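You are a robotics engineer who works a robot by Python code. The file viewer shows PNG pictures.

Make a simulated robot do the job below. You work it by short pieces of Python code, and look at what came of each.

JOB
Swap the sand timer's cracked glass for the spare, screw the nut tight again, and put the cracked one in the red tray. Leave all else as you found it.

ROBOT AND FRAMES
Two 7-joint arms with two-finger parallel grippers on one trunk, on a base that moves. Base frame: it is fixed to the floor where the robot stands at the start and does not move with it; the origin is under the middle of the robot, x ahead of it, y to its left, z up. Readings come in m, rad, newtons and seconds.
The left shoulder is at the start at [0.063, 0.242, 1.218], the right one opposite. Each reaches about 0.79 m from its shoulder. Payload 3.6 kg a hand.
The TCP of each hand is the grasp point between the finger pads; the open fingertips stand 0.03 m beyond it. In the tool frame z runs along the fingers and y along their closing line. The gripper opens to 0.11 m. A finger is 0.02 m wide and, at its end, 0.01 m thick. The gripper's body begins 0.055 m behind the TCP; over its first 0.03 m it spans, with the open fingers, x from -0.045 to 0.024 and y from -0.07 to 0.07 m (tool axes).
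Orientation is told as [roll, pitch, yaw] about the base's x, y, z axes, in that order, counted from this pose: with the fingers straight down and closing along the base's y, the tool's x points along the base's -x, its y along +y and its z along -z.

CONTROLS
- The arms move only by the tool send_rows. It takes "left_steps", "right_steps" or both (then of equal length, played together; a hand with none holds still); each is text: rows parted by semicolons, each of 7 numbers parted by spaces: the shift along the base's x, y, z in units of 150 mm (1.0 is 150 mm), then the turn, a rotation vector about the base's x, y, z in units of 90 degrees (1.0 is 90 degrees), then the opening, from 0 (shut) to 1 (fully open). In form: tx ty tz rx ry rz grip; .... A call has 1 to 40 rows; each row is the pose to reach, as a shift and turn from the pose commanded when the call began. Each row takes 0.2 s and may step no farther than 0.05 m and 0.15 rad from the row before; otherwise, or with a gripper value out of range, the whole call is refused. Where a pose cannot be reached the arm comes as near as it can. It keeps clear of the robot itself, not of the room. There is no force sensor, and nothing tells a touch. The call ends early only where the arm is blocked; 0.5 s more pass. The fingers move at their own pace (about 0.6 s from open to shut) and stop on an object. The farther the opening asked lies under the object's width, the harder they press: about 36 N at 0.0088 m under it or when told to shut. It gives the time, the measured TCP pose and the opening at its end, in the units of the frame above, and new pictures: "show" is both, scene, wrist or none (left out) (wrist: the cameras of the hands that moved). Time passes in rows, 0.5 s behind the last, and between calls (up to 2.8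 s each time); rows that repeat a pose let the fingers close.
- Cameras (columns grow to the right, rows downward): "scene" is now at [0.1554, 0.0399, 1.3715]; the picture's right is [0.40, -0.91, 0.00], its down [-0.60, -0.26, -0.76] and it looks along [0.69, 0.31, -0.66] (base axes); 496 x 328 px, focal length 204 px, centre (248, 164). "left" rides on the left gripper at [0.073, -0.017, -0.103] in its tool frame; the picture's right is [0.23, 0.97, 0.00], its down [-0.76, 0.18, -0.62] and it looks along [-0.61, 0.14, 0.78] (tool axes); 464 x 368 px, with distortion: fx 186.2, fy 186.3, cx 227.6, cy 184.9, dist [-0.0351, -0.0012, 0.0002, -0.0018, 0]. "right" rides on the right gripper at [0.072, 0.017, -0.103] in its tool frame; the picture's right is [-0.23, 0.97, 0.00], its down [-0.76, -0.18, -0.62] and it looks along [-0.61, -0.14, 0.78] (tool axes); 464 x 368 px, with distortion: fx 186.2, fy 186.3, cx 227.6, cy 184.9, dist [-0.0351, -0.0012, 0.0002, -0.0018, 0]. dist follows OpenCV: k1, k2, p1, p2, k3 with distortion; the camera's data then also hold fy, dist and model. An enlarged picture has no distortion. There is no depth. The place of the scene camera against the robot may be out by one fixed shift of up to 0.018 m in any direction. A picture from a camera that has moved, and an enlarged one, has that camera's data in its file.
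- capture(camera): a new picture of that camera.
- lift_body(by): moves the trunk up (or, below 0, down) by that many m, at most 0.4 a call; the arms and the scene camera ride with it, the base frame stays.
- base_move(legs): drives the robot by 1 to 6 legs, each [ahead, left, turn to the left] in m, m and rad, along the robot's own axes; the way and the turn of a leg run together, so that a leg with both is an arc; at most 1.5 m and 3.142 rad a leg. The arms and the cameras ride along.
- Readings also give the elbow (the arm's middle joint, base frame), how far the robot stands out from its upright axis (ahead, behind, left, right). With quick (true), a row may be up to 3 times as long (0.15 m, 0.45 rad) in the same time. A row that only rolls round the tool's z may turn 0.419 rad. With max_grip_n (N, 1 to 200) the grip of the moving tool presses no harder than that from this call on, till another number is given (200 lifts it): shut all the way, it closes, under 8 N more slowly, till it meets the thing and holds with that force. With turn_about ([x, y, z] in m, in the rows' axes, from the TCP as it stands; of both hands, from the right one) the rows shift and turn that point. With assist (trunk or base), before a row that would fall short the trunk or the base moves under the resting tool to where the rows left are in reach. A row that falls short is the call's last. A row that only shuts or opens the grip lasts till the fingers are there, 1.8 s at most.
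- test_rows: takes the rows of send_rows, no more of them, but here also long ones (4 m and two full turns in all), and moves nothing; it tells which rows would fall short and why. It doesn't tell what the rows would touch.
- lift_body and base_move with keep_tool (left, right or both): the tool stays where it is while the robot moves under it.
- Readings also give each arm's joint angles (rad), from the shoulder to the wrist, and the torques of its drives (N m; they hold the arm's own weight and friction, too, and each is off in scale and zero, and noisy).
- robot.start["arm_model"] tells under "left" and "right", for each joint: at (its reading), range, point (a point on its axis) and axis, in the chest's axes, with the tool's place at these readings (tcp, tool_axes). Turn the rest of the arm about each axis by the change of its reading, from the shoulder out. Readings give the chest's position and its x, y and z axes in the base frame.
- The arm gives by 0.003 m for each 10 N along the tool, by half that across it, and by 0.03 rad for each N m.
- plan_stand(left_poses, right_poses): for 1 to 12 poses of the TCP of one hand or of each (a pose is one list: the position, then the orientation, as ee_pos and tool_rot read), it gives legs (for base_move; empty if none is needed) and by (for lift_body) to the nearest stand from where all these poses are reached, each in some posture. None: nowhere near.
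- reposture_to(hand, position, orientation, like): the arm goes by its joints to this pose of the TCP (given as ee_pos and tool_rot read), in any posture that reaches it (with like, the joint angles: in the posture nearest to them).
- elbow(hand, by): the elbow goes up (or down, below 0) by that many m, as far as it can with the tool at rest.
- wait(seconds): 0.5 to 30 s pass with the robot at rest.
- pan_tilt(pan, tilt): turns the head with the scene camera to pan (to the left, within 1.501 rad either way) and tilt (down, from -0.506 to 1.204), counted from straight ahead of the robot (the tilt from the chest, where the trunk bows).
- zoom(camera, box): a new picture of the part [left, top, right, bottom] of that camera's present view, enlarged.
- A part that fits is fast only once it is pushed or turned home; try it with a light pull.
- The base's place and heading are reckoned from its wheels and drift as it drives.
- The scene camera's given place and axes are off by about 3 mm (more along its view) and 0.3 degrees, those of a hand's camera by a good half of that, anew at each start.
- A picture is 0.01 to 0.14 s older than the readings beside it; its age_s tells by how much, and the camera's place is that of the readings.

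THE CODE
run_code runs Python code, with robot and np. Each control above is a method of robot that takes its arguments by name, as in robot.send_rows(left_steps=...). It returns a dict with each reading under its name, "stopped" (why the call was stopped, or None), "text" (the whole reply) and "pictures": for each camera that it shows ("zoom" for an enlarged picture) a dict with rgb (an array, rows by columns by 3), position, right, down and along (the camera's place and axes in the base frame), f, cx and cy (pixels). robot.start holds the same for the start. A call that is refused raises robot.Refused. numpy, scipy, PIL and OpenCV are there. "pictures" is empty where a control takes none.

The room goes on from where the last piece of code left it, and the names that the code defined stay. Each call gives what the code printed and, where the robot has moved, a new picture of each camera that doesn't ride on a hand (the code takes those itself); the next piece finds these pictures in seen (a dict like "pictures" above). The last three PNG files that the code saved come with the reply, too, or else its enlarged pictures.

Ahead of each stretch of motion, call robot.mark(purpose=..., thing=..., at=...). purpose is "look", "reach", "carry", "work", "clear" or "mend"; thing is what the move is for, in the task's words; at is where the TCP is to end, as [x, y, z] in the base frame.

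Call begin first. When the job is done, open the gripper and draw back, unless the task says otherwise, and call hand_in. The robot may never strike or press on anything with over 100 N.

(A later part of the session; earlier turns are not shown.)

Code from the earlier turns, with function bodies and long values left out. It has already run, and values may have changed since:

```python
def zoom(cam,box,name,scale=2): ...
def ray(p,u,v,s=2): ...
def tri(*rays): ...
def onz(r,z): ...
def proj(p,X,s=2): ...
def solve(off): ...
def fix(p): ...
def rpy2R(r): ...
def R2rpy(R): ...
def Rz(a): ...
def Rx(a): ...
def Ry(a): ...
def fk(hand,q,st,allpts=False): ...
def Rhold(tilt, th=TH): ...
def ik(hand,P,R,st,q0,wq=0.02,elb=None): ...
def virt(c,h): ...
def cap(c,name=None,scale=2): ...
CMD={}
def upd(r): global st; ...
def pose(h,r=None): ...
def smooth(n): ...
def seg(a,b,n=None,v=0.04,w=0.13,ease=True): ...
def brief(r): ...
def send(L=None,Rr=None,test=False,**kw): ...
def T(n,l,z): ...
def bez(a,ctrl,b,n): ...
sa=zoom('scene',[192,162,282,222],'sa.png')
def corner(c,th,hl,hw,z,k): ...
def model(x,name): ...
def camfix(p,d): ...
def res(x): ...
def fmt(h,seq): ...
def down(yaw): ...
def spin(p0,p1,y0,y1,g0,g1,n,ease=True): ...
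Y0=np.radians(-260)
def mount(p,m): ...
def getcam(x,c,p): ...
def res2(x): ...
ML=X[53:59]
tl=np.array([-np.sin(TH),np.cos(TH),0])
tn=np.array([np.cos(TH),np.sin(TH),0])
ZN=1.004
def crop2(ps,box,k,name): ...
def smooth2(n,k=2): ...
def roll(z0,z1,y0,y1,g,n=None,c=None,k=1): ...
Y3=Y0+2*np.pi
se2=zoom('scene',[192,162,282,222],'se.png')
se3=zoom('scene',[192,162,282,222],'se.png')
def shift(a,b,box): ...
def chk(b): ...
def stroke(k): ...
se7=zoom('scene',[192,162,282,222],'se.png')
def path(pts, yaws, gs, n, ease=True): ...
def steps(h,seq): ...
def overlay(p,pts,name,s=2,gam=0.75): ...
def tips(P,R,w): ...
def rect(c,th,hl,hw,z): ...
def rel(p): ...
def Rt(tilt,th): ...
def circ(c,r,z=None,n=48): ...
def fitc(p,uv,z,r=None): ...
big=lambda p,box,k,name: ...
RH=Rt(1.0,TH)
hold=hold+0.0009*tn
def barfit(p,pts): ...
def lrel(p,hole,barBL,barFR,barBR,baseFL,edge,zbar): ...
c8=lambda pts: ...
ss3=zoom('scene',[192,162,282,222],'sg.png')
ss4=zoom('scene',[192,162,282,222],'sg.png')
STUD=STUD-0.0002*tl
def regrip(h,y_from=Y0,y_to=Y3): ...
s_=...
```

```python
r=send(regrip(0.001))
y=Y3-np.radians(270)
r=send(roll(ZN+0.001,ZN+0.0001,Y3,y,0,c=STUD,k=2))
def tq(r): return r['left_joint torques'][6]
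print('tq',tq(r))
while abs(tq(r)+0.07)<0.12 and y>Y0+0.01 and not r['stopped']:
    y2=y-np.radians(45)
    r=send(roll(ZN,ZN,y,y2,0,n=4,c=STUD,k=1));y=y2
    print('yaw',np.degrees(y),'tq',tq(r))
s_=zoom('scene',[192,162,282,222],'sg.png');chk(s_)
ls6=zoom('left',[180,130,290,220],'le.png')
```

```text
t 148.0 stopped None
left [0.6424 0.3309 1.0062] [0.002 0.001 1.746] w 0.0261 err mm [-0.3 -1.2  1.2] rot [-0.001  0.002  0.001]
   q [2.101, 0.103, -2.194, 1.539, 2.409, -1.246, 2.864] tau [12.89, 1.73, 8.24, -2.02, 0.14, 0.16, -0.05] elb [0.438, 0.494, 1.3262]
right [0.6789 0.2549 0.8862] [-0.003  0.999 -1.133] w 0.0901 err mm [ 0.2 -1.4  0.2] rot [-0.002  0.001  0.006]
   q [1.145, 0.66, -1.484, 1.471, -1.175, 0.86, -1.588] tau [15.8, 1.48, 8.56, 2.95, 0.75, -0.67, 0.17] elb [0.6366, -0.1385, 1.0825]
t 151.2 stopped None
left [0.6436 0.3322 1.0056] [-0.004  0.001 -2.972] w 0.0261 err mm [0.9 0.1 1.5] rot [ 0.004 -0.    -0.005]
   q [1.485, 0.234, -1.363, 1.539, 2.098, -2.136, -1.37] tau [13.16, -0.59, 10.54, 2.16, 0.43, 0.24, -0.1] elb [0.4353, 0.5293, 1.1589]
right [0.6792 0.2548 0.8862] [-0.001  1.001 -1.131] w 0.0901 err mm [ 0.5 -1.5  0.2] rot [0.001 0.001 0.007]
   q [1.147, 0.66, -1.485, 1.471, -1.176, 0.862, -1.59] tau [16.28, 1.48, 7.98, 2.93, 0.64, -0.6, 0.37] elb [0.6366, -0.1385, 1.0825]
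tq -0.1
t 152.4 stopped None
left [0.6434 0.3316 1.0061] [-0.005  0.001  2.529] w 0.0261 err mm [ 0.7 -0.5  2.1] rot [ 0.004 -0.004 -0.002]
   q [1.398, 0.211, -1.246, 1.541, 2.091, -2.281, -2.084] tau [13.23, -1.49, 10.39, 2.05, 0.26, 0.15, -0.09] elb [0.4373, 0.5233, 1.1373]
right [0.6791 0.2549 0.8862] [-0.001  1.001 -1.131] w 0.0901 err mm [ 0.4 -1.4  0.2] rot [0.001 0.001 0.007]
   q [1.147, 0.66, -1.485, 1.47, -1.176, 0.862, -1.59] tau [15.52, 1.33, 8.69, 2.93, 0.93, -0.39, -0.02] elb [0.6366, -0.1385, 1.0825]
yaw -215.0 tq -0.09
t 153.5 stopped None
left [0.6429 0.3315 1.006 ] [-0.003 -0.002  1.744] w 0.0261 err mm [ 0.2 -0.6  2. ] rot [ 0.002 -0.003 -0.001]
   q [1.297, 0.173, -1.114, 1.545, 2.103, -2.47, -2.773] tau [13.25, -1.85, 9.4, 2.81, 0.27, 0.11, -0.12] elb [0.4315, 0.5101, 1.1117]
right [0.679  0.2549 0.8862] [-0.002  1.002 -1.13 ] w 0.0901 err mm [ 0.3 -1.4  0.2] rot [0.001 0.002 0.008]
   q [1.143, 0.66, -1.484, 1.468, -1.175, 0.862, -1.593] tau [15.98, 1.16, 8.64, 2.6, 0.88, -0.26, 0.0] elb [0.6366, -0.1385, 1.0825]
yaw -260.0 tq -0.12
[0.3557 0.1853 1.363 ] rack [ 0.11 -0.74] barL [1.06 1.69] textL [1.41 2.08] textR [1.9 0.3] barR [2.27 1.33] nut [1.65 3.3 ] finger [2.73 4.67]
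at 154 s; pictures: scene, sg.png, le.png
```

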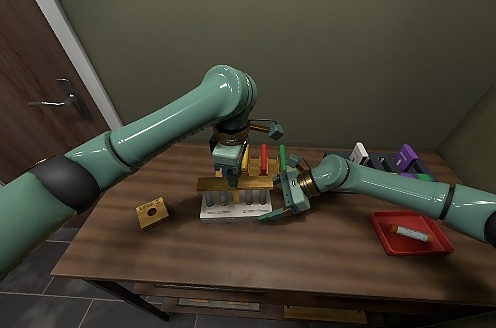

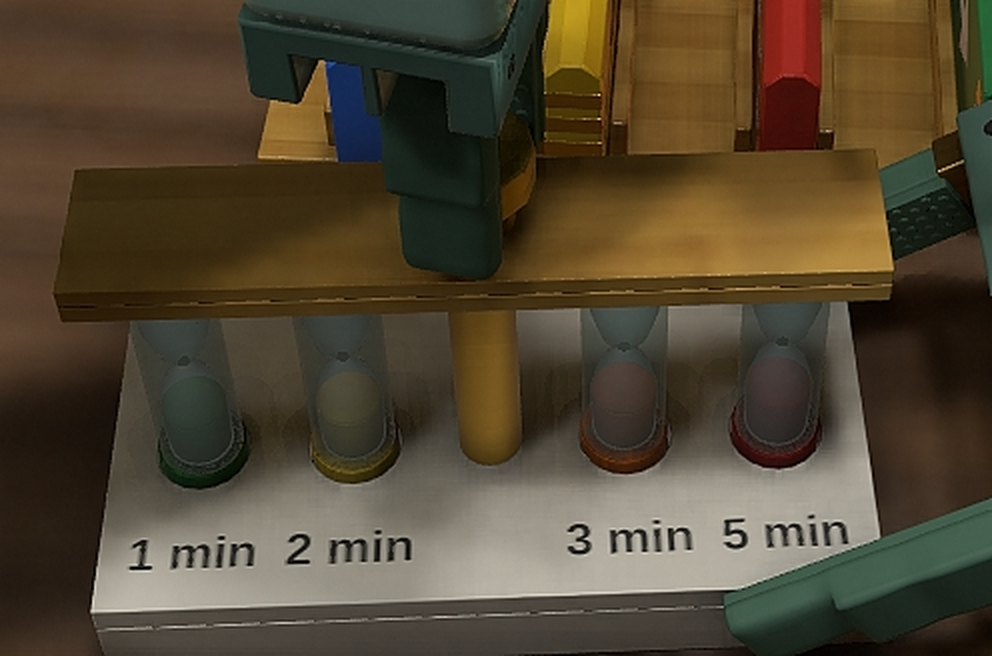

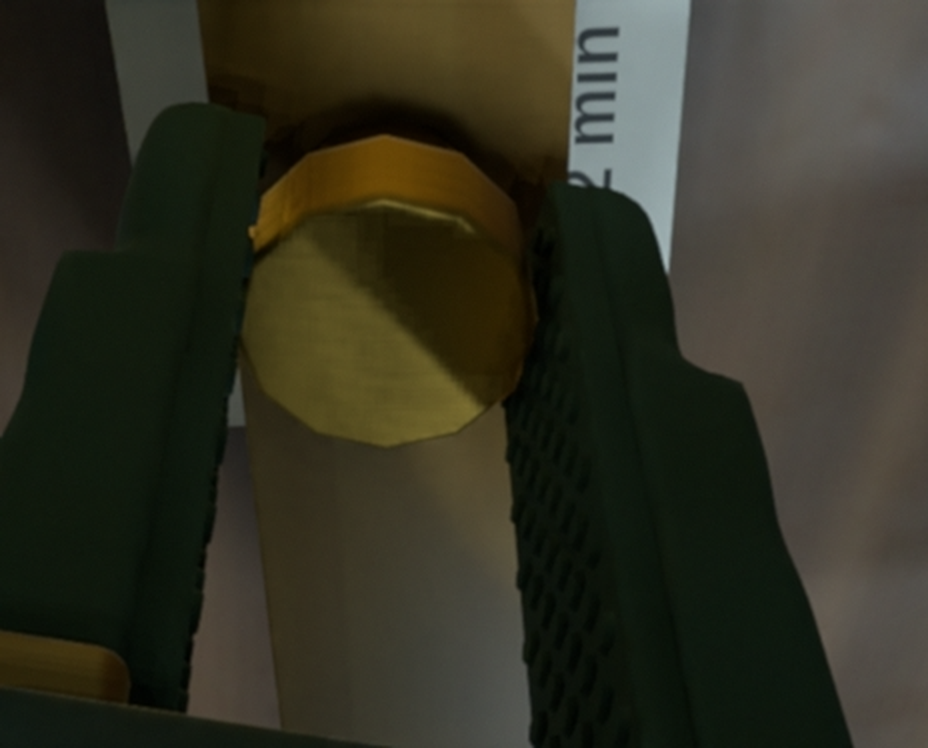

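```python
y=Y0+np.pi
r=send(regrip(0.0,Y0,y))
t0=tq(r)
while abs(tq(r)+0.08)<0.1 and y>Y0+0.01 and not r['stopped']:
    y2=y-np.radians(22.5)
    r=send(roll(ZN-0.0002,ZN-0.0002,y,y2,0,n=3,c=STUD,k=0));y=y2
    print('>>> yaw',np.degrees(y),'tq',tq(r))
s_=zoom('scene',[192,162,282,222],'sg.png');chk(s_)
ls7=zoom('left',[180,130,290,220],'le.png')
```

```text
t 156.9 stopped None
left [0.6418 0.3317 1.006 ] [ 0.001  0.    -1.395] w 0.0261 err mm [-0.9 -0.4  2. ] rot [ 0.    -0.001  0.001]
   q [1.682, 0.25, -1.632, 1.539, 2.14, -1.824, 0.066] tau [13.27, 0.38, 9.88, 0.37, 0.18, -0.04, -0.04] elb [0.4376, 0.5358, 1.2116]
right [0.6789 0.2549 0.8862] [-0.002  1.002 -1.13 ] w 0.0901 err mm [ 0.2 -1.4  0.2] rot [0.001 0.002 0.008]
   q [1.141, 0.656, -1.484, 1.464, -1.173, 0.862, -1.597] tau [16.13, 1.51, 8.52, 2.45, 0.83, -0.16, -0.01] elb [0.6342, -0.1421, 1.0812]
t 157.9 stopped None
left [0.6419 0.3317 1.006 ] [-0.003  0.002 -1.781] w 0.026 err mm [-0.8 -0.4  2.2] rot [0.003 0.003 0.008]
   q [1.635, 0.25, -1.571, 1.534, 2.128, -1.894, -0.291] tau [12.98, -0.36, 10.33, 0.17, -0.13, -0.03, -0.31] elb [0.4365, 0.5368, 1.2013]
right [0.6788 0.2549 0.8863] [-0.001  1.    -1.135] w 0.0901 err mm [ 0.1 -1.4  0.3] rot [-0.     0.     0.003]
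   q [1.141, 0.658, -1.484, 1.466, -1.175, 0.859, -1.592] tau [16.53, 1.32, 8.12, 3.15, 0.69, -0.29, 0.24] elb [0.6353, -0.1407, 1.0845]
>>> yaw -102.50000000000001 tq -0.31
[0.3549 0.185  1.3641] rack [ 0.02 -0.05] barL [-12.57   1.6 ] textL [1.56 1.56] textR [1.61 0.43] barR [1.72 1.89] nut [1.23 3.23] finger [-0.87  3.85]
at 158 s; pictures: scene, sg.png, le.png
```

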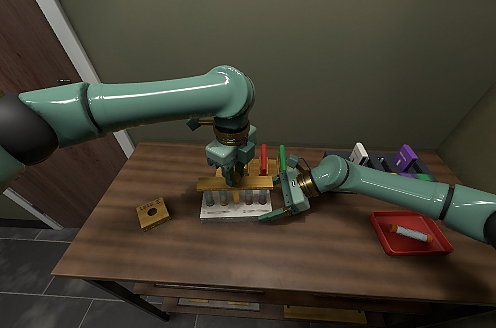

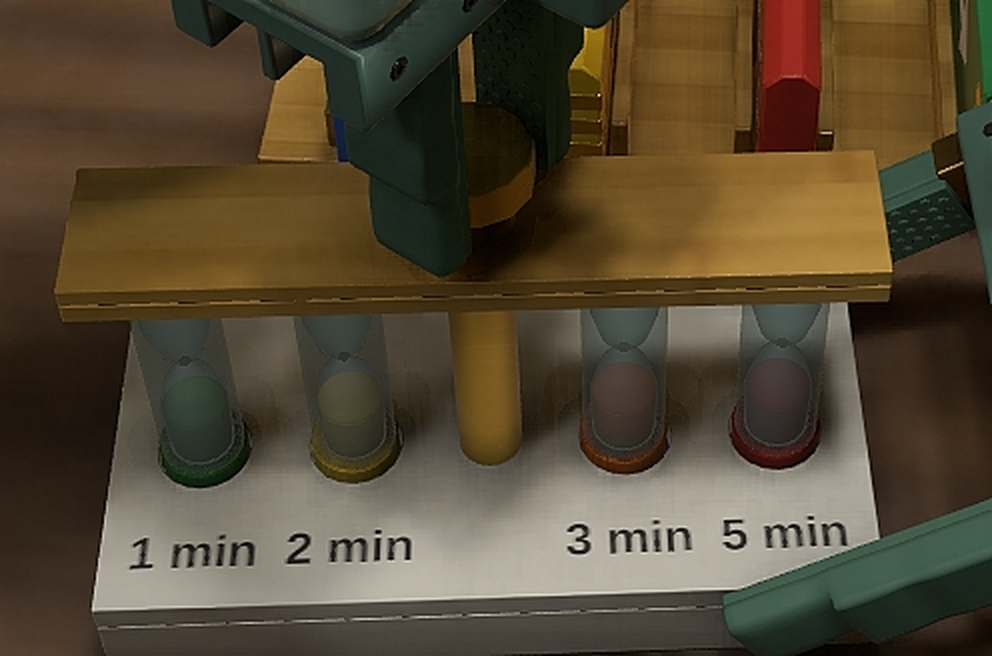

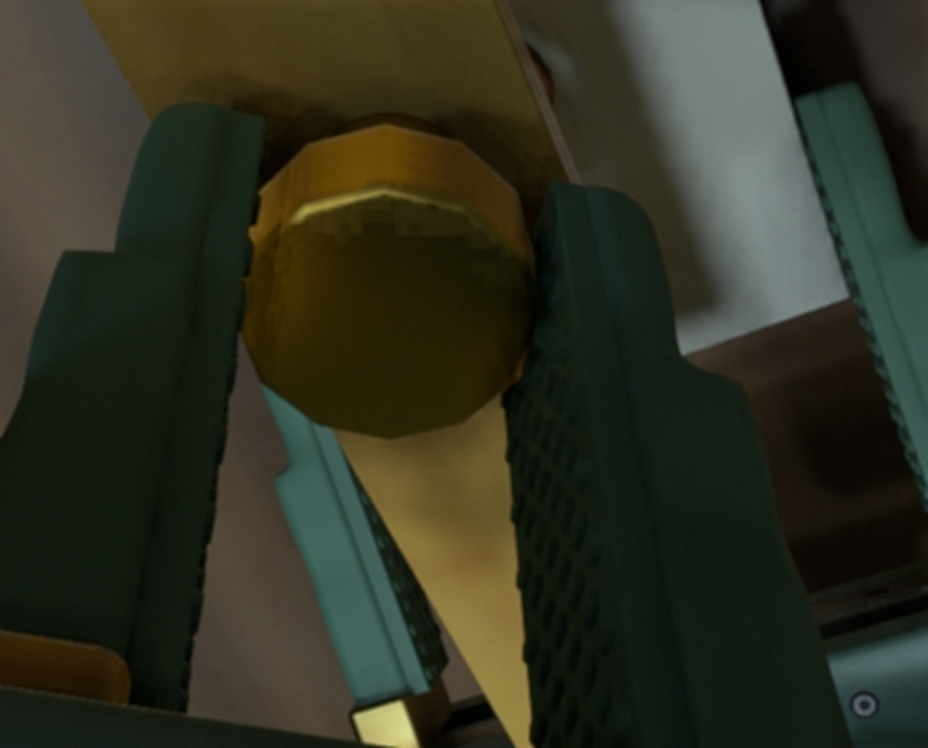

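```python
y2=y-np.radians(7.5)
r=send(roll(ZN-0.0002,ZN-0.0002,y,y2,0,n=2,c=STUD,k=0));y=y2
print('>>> yaw',np.degrees(y),'tq',tq(r))
s_=zoom('scene',[192,162,282,222],'sg.png');chk(s_)
ls8=zoom('left',[180,130,290,220],'le.png')
```

```text
t 158.5 stopped None
left [0.642  0.3318 1.0061] [-0.006  0.    -1.909] w 0.0261 err mm [-0.7 -0.3  2.3] rot [0.002 0.006 0.011]
   q [1.621, 0.248, -1.552, 1.531, 2.128, -1.918, -0.408] tau [13.87, -0.47, 11.3, 0.33, -0.22, -0.01, -0.27] elb [0.4375, 0.5336, 1.1981]
right [0.6788 0.255  0.8863] [-0.001  1.    -1.135] w 0.0901 err mm [ 0.1 -1.3  0.3] rot [-0.     0.     0.003]
   q [1.141, 0.658, -1.484, 1.466, -1.175, 0.859, -1.59] tau [15.88, 1.33, 8.75, 3.04, 0.94, -0.38, -0.1] elb [0.6353, -0.1407, 1.0845]
>>> yaw -110.00000000000001 tq -0.27
[0.355  0.1851 1.364 ] rack [-0.08 -0.05] barL [-12.35   1.17] textL [1.4  1.62] textR [1.47 0.52] barR [1.71 2.02] nut [0.85 3.53] finger [-3.11  3.09]
at 159 s; pictures: scene, sg.png, le.png
```

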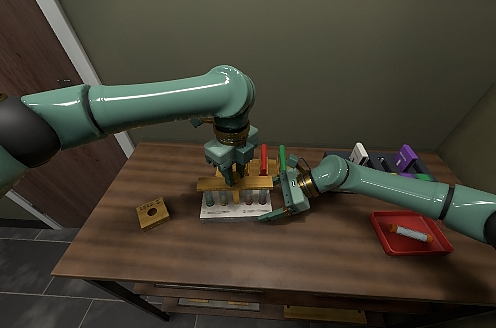

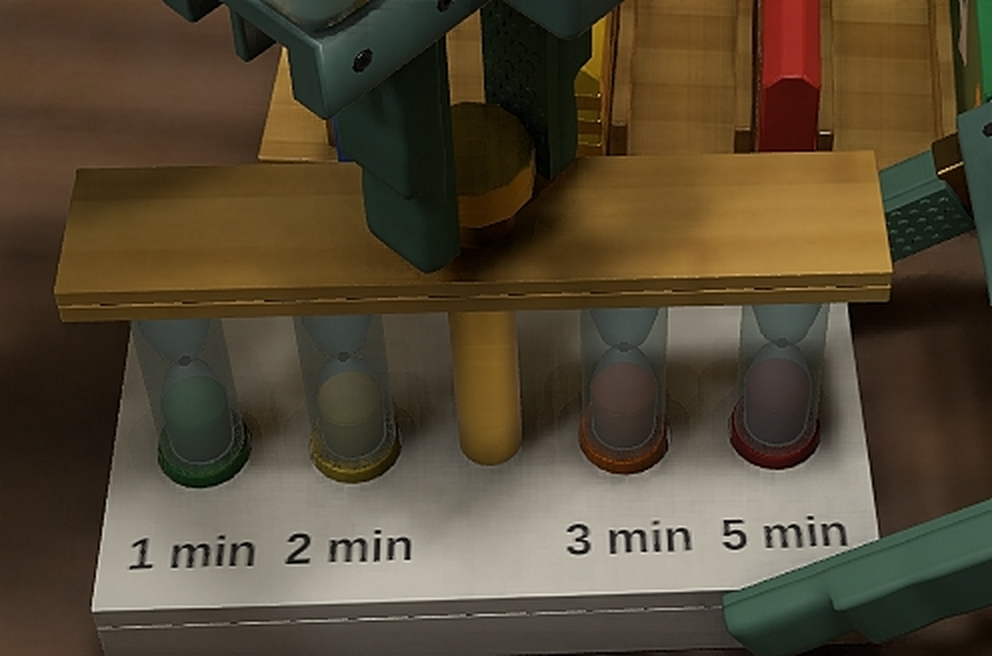

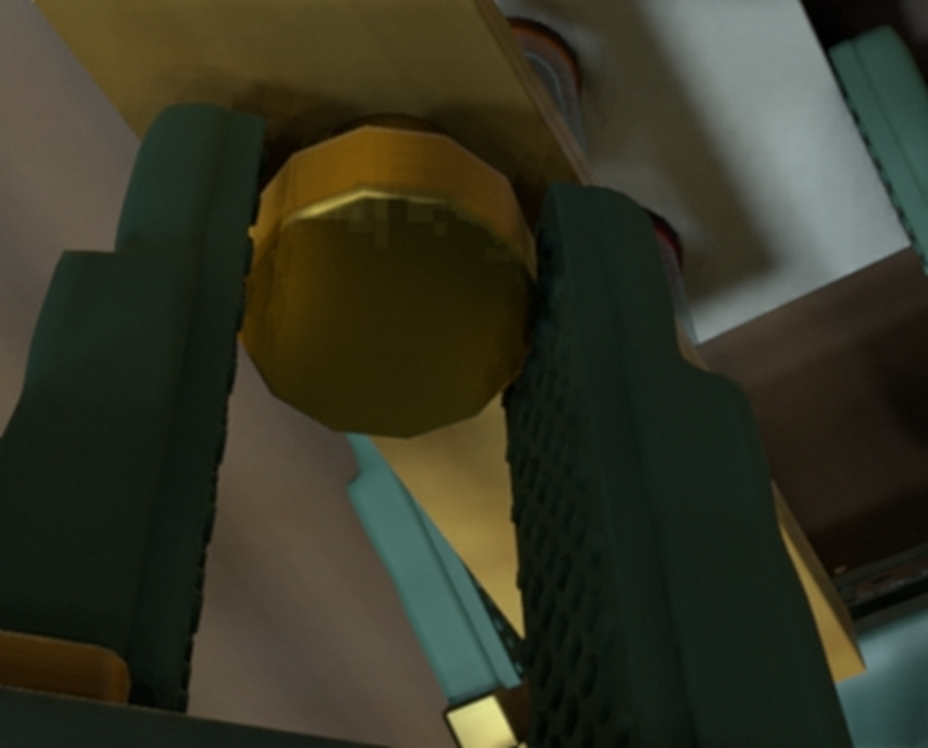

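```python
def nutang(p,pts,z=0.9918):
    P=mount(p,ML);c,rr,e=fitc(P,pts,z);V=np.array([onz(ray(P,*q),z) for q in pts])
    return (np.degrees(np.arctan2(V[:,1]-c[1],V[:,0]-c[0]))%30).round(1)
print(nutang(ls7,[(384,188),(462,204),(462,424),(390,437),(320,427),(266,386),(302,205)]))
print(nutang(ls8,[(364,190),(444,198),(476,414),(408,437),(335,432),(276,397),(286,214)]))
y2=y-np.radians(20)
r=send(roll(ZN-0.0002,ZN-0.0004,y,y2,0,n=4,c=STUD,k=1));y=y2
print('>>> yaw',np.degrees(y),'tq',tq(r))
s_=zoom('scene',[192,162,282,222],'sg.png');chk(s_)
ls9=zoom('left',[180,130,290,220],'le.png')
```

```text
[1.6 2.2 2.5 2.4 3.4 4.2 2.5]
[0.9 1.3 3.2 3.2 3.2 3.9 1.5]
t 159.6 stopped None
left [0.6419 0.3318 1.0064] [-0.006  0.001 -2.261] w 0.0261 err mm [-0.8 -0.3  2.8] rot [0.005 0.004 0.008]
   q [1.581, 0.246, -1.497, 1.536, 2.114, -1.979, -0.728] tau [12.86, 0.03, 10.25, 0.75, 0.1, 0.0, -0.23] elb [0.4377, 0.5339, 1.1886]
right [0.6789 0.255  0.8863] [-0.001  1.    -1.137] w 0.0901 err mm [ 0.2 -1.3  0.3] rot [-0.     0.     0.001]
   q [1.141, 0.658, -1.484, 1.468, -1.175, 0.857, -1.588] tau [16.2, 1.5, 8.65, 2.54, 0.75, -0.13, -0.08] elb [0.6353, -0.1407, 1.0845]
>>> yaw -130.0 tq -0.23
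[0.3552 0.1849 1.3641] rack [-0.25  0.03] barL [-12.92   2.08] textL [1.07 1.48] textR [1.14 0.5 ] barR [1.4  2.13] nut [0.28 3.65] finger [-31.2    5.98]
at 160 s; pictures: scene, sg.png, le.png
```

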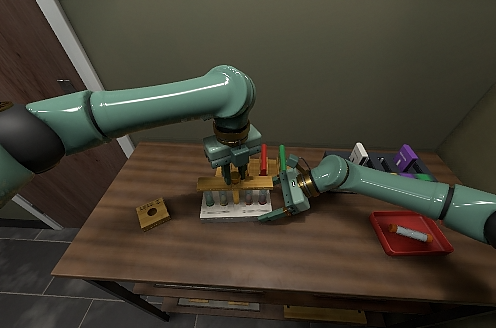

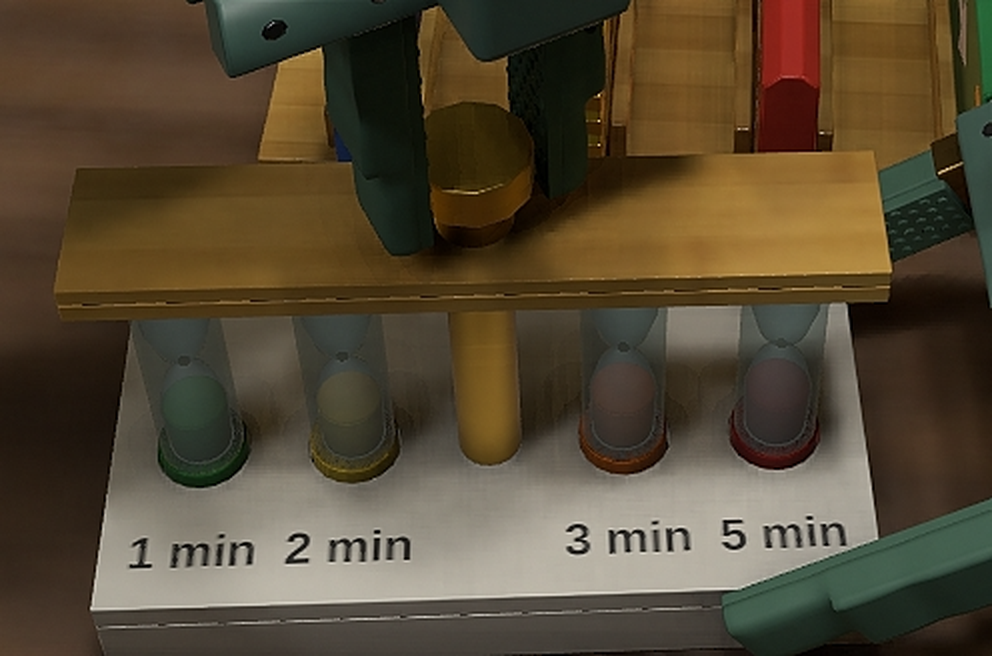

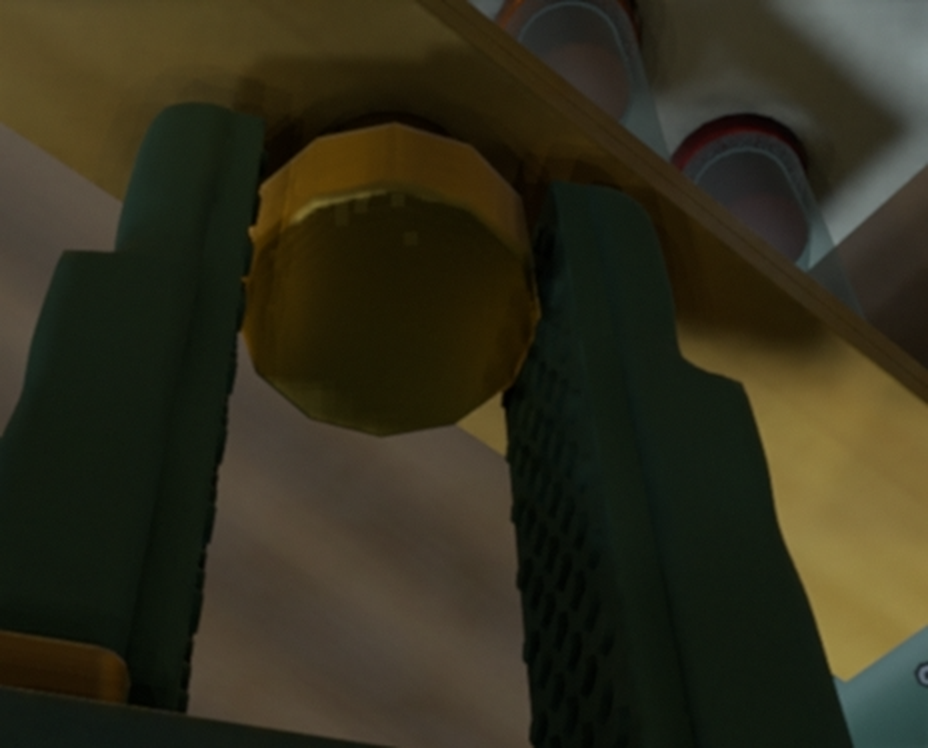

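```python
print(nutang(ls9,[(393,188),(470,207),(456,425),(380,436),(311,422),(258,375),(311,201)]))
p,R,_=CMD['left'];pr,Rr_,_=CMD['right']
endL=T(-0.04,0.12,1.12);endR=hold-0.12*RH[:,2]+[0,0,0.04]
robot.mark(purpose='clear',thing='nut and sand timer',at=[float(x) for x in endL])
Ls=[(p,R,0.45),(p,R,0.5),(p+[0,0,0.006],R,0.55)]+path([p+[0,0,0.006],p+[0,0,0.09],endL],[y]*3,[0.55,0.8,1.0],9)
Rs=[(pr,Rr_,0.9),(pr,Rr_,1.0),(pr,Rr_,1.0)]+bez((pr,Rr_,1.0),[hold-0.07*RH[:,2]],(endR,Rr_,1.0),9)
r=send(Ls,Rs)
sf=zoom('scene',[192,162,282,222],'sg.png');chk(sf)
tf=zoom('scene',[110,130,470,280],'t2.png')
crop2([sa,sf],(195,40,275,160),6,'cmp.png')
```

```text
[0.9 1.4 2.6 0.8 1.8 1.  1.6]
t 162.9 stopped None
left [0.5558 0.4257 1.1214] [ 0.003  0.003 -2.268] w 0.108 err mm [-0.5 -0.4  1.4] rot [ 0.    -0.004  0.001]
   q [1.833, 0.646, -1.45, 1.895, 2.485, -2.14, -0.658] tau [11.99, -0.21, 9.5, -0.92, 0.11, 0.02, -0.02] elb [0.3469, 0.624, 1.2617]
right [0.7224 0.1641 0.9909] [-0.003  1.    -1.137] w 0.1103 err mm [ 1.2 -0.6  0.1] rot [-0.001  0.001  0.002]
   q [1.288, 0.942, -1.407, 1.618, -1.141, 1.121, -1.637] tau [14.46, 3.49, 8.02, 2.18, 0.65, 0.1, 0.04] elb [0.6286, -0.2155, 1.1453]
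[0.3547 0.1848 1.3656] rack [-0.18  1.25] barL None textL [1.84 2.12] textR [1.41 1.15] barR [1.44 3.05] nut [ 3.41 -0.42] finger [-3.48  2.49]
at 163 s; pictures: scene, sg.png, t2.png, cmp.png
```

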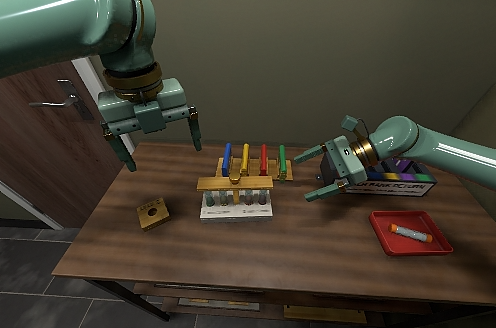

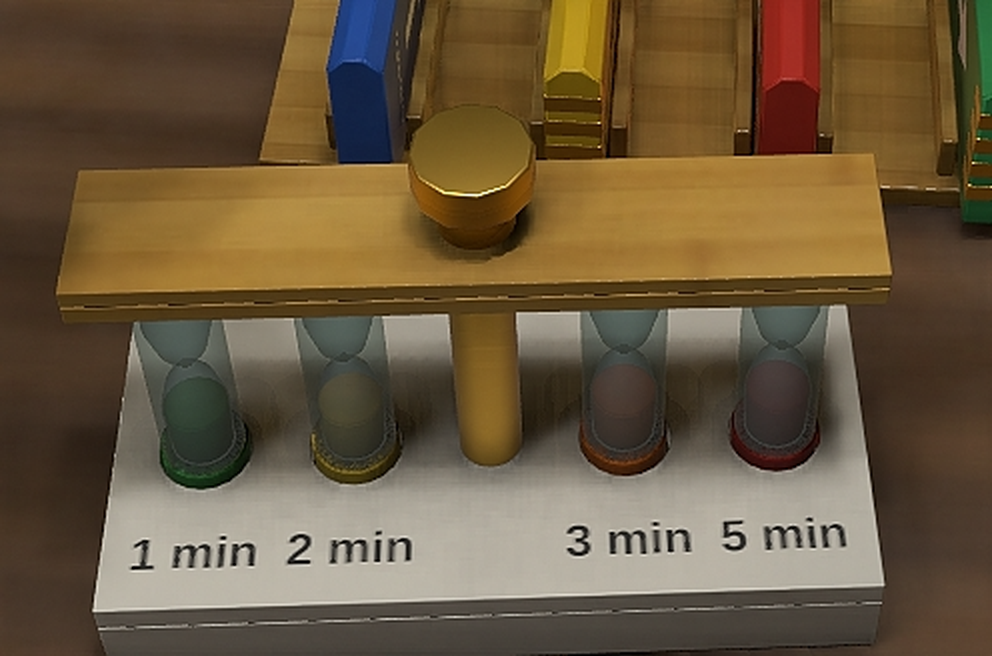

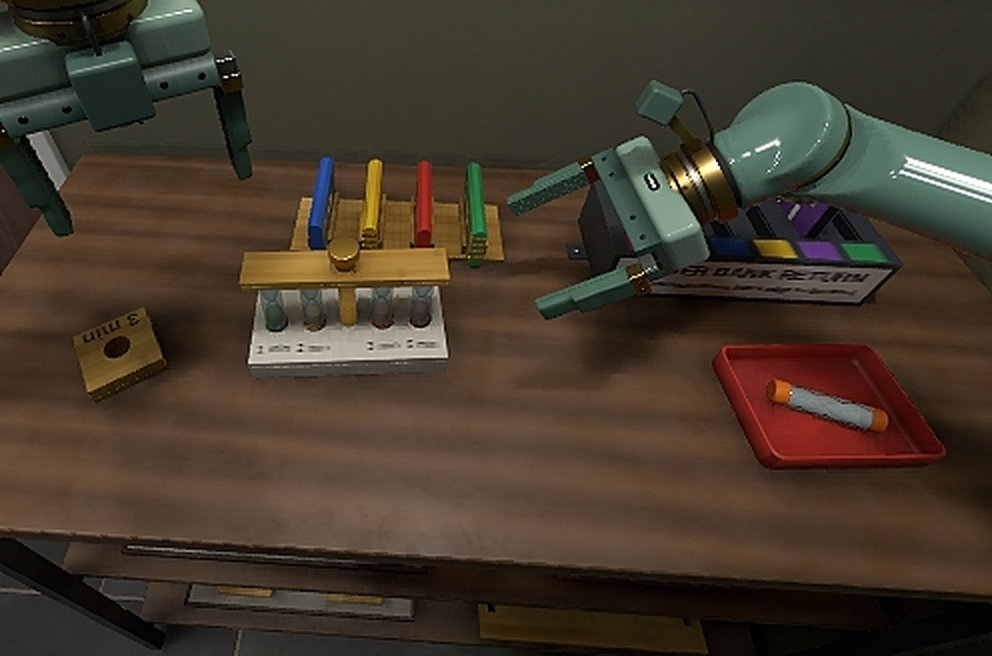

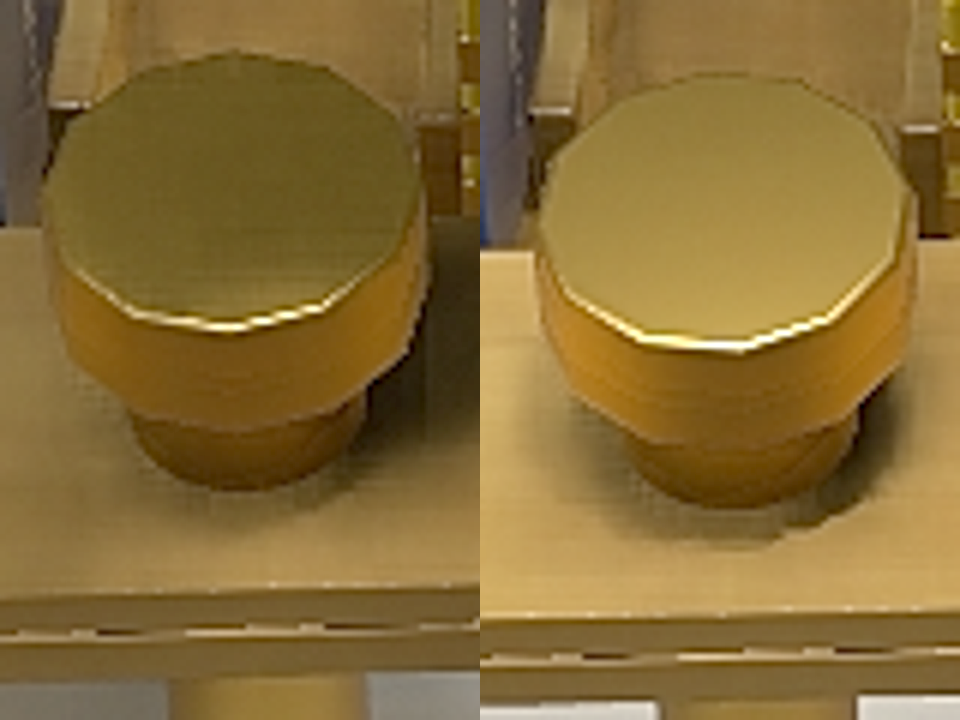

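Request:
hand_in()

```text
Handed in.
```

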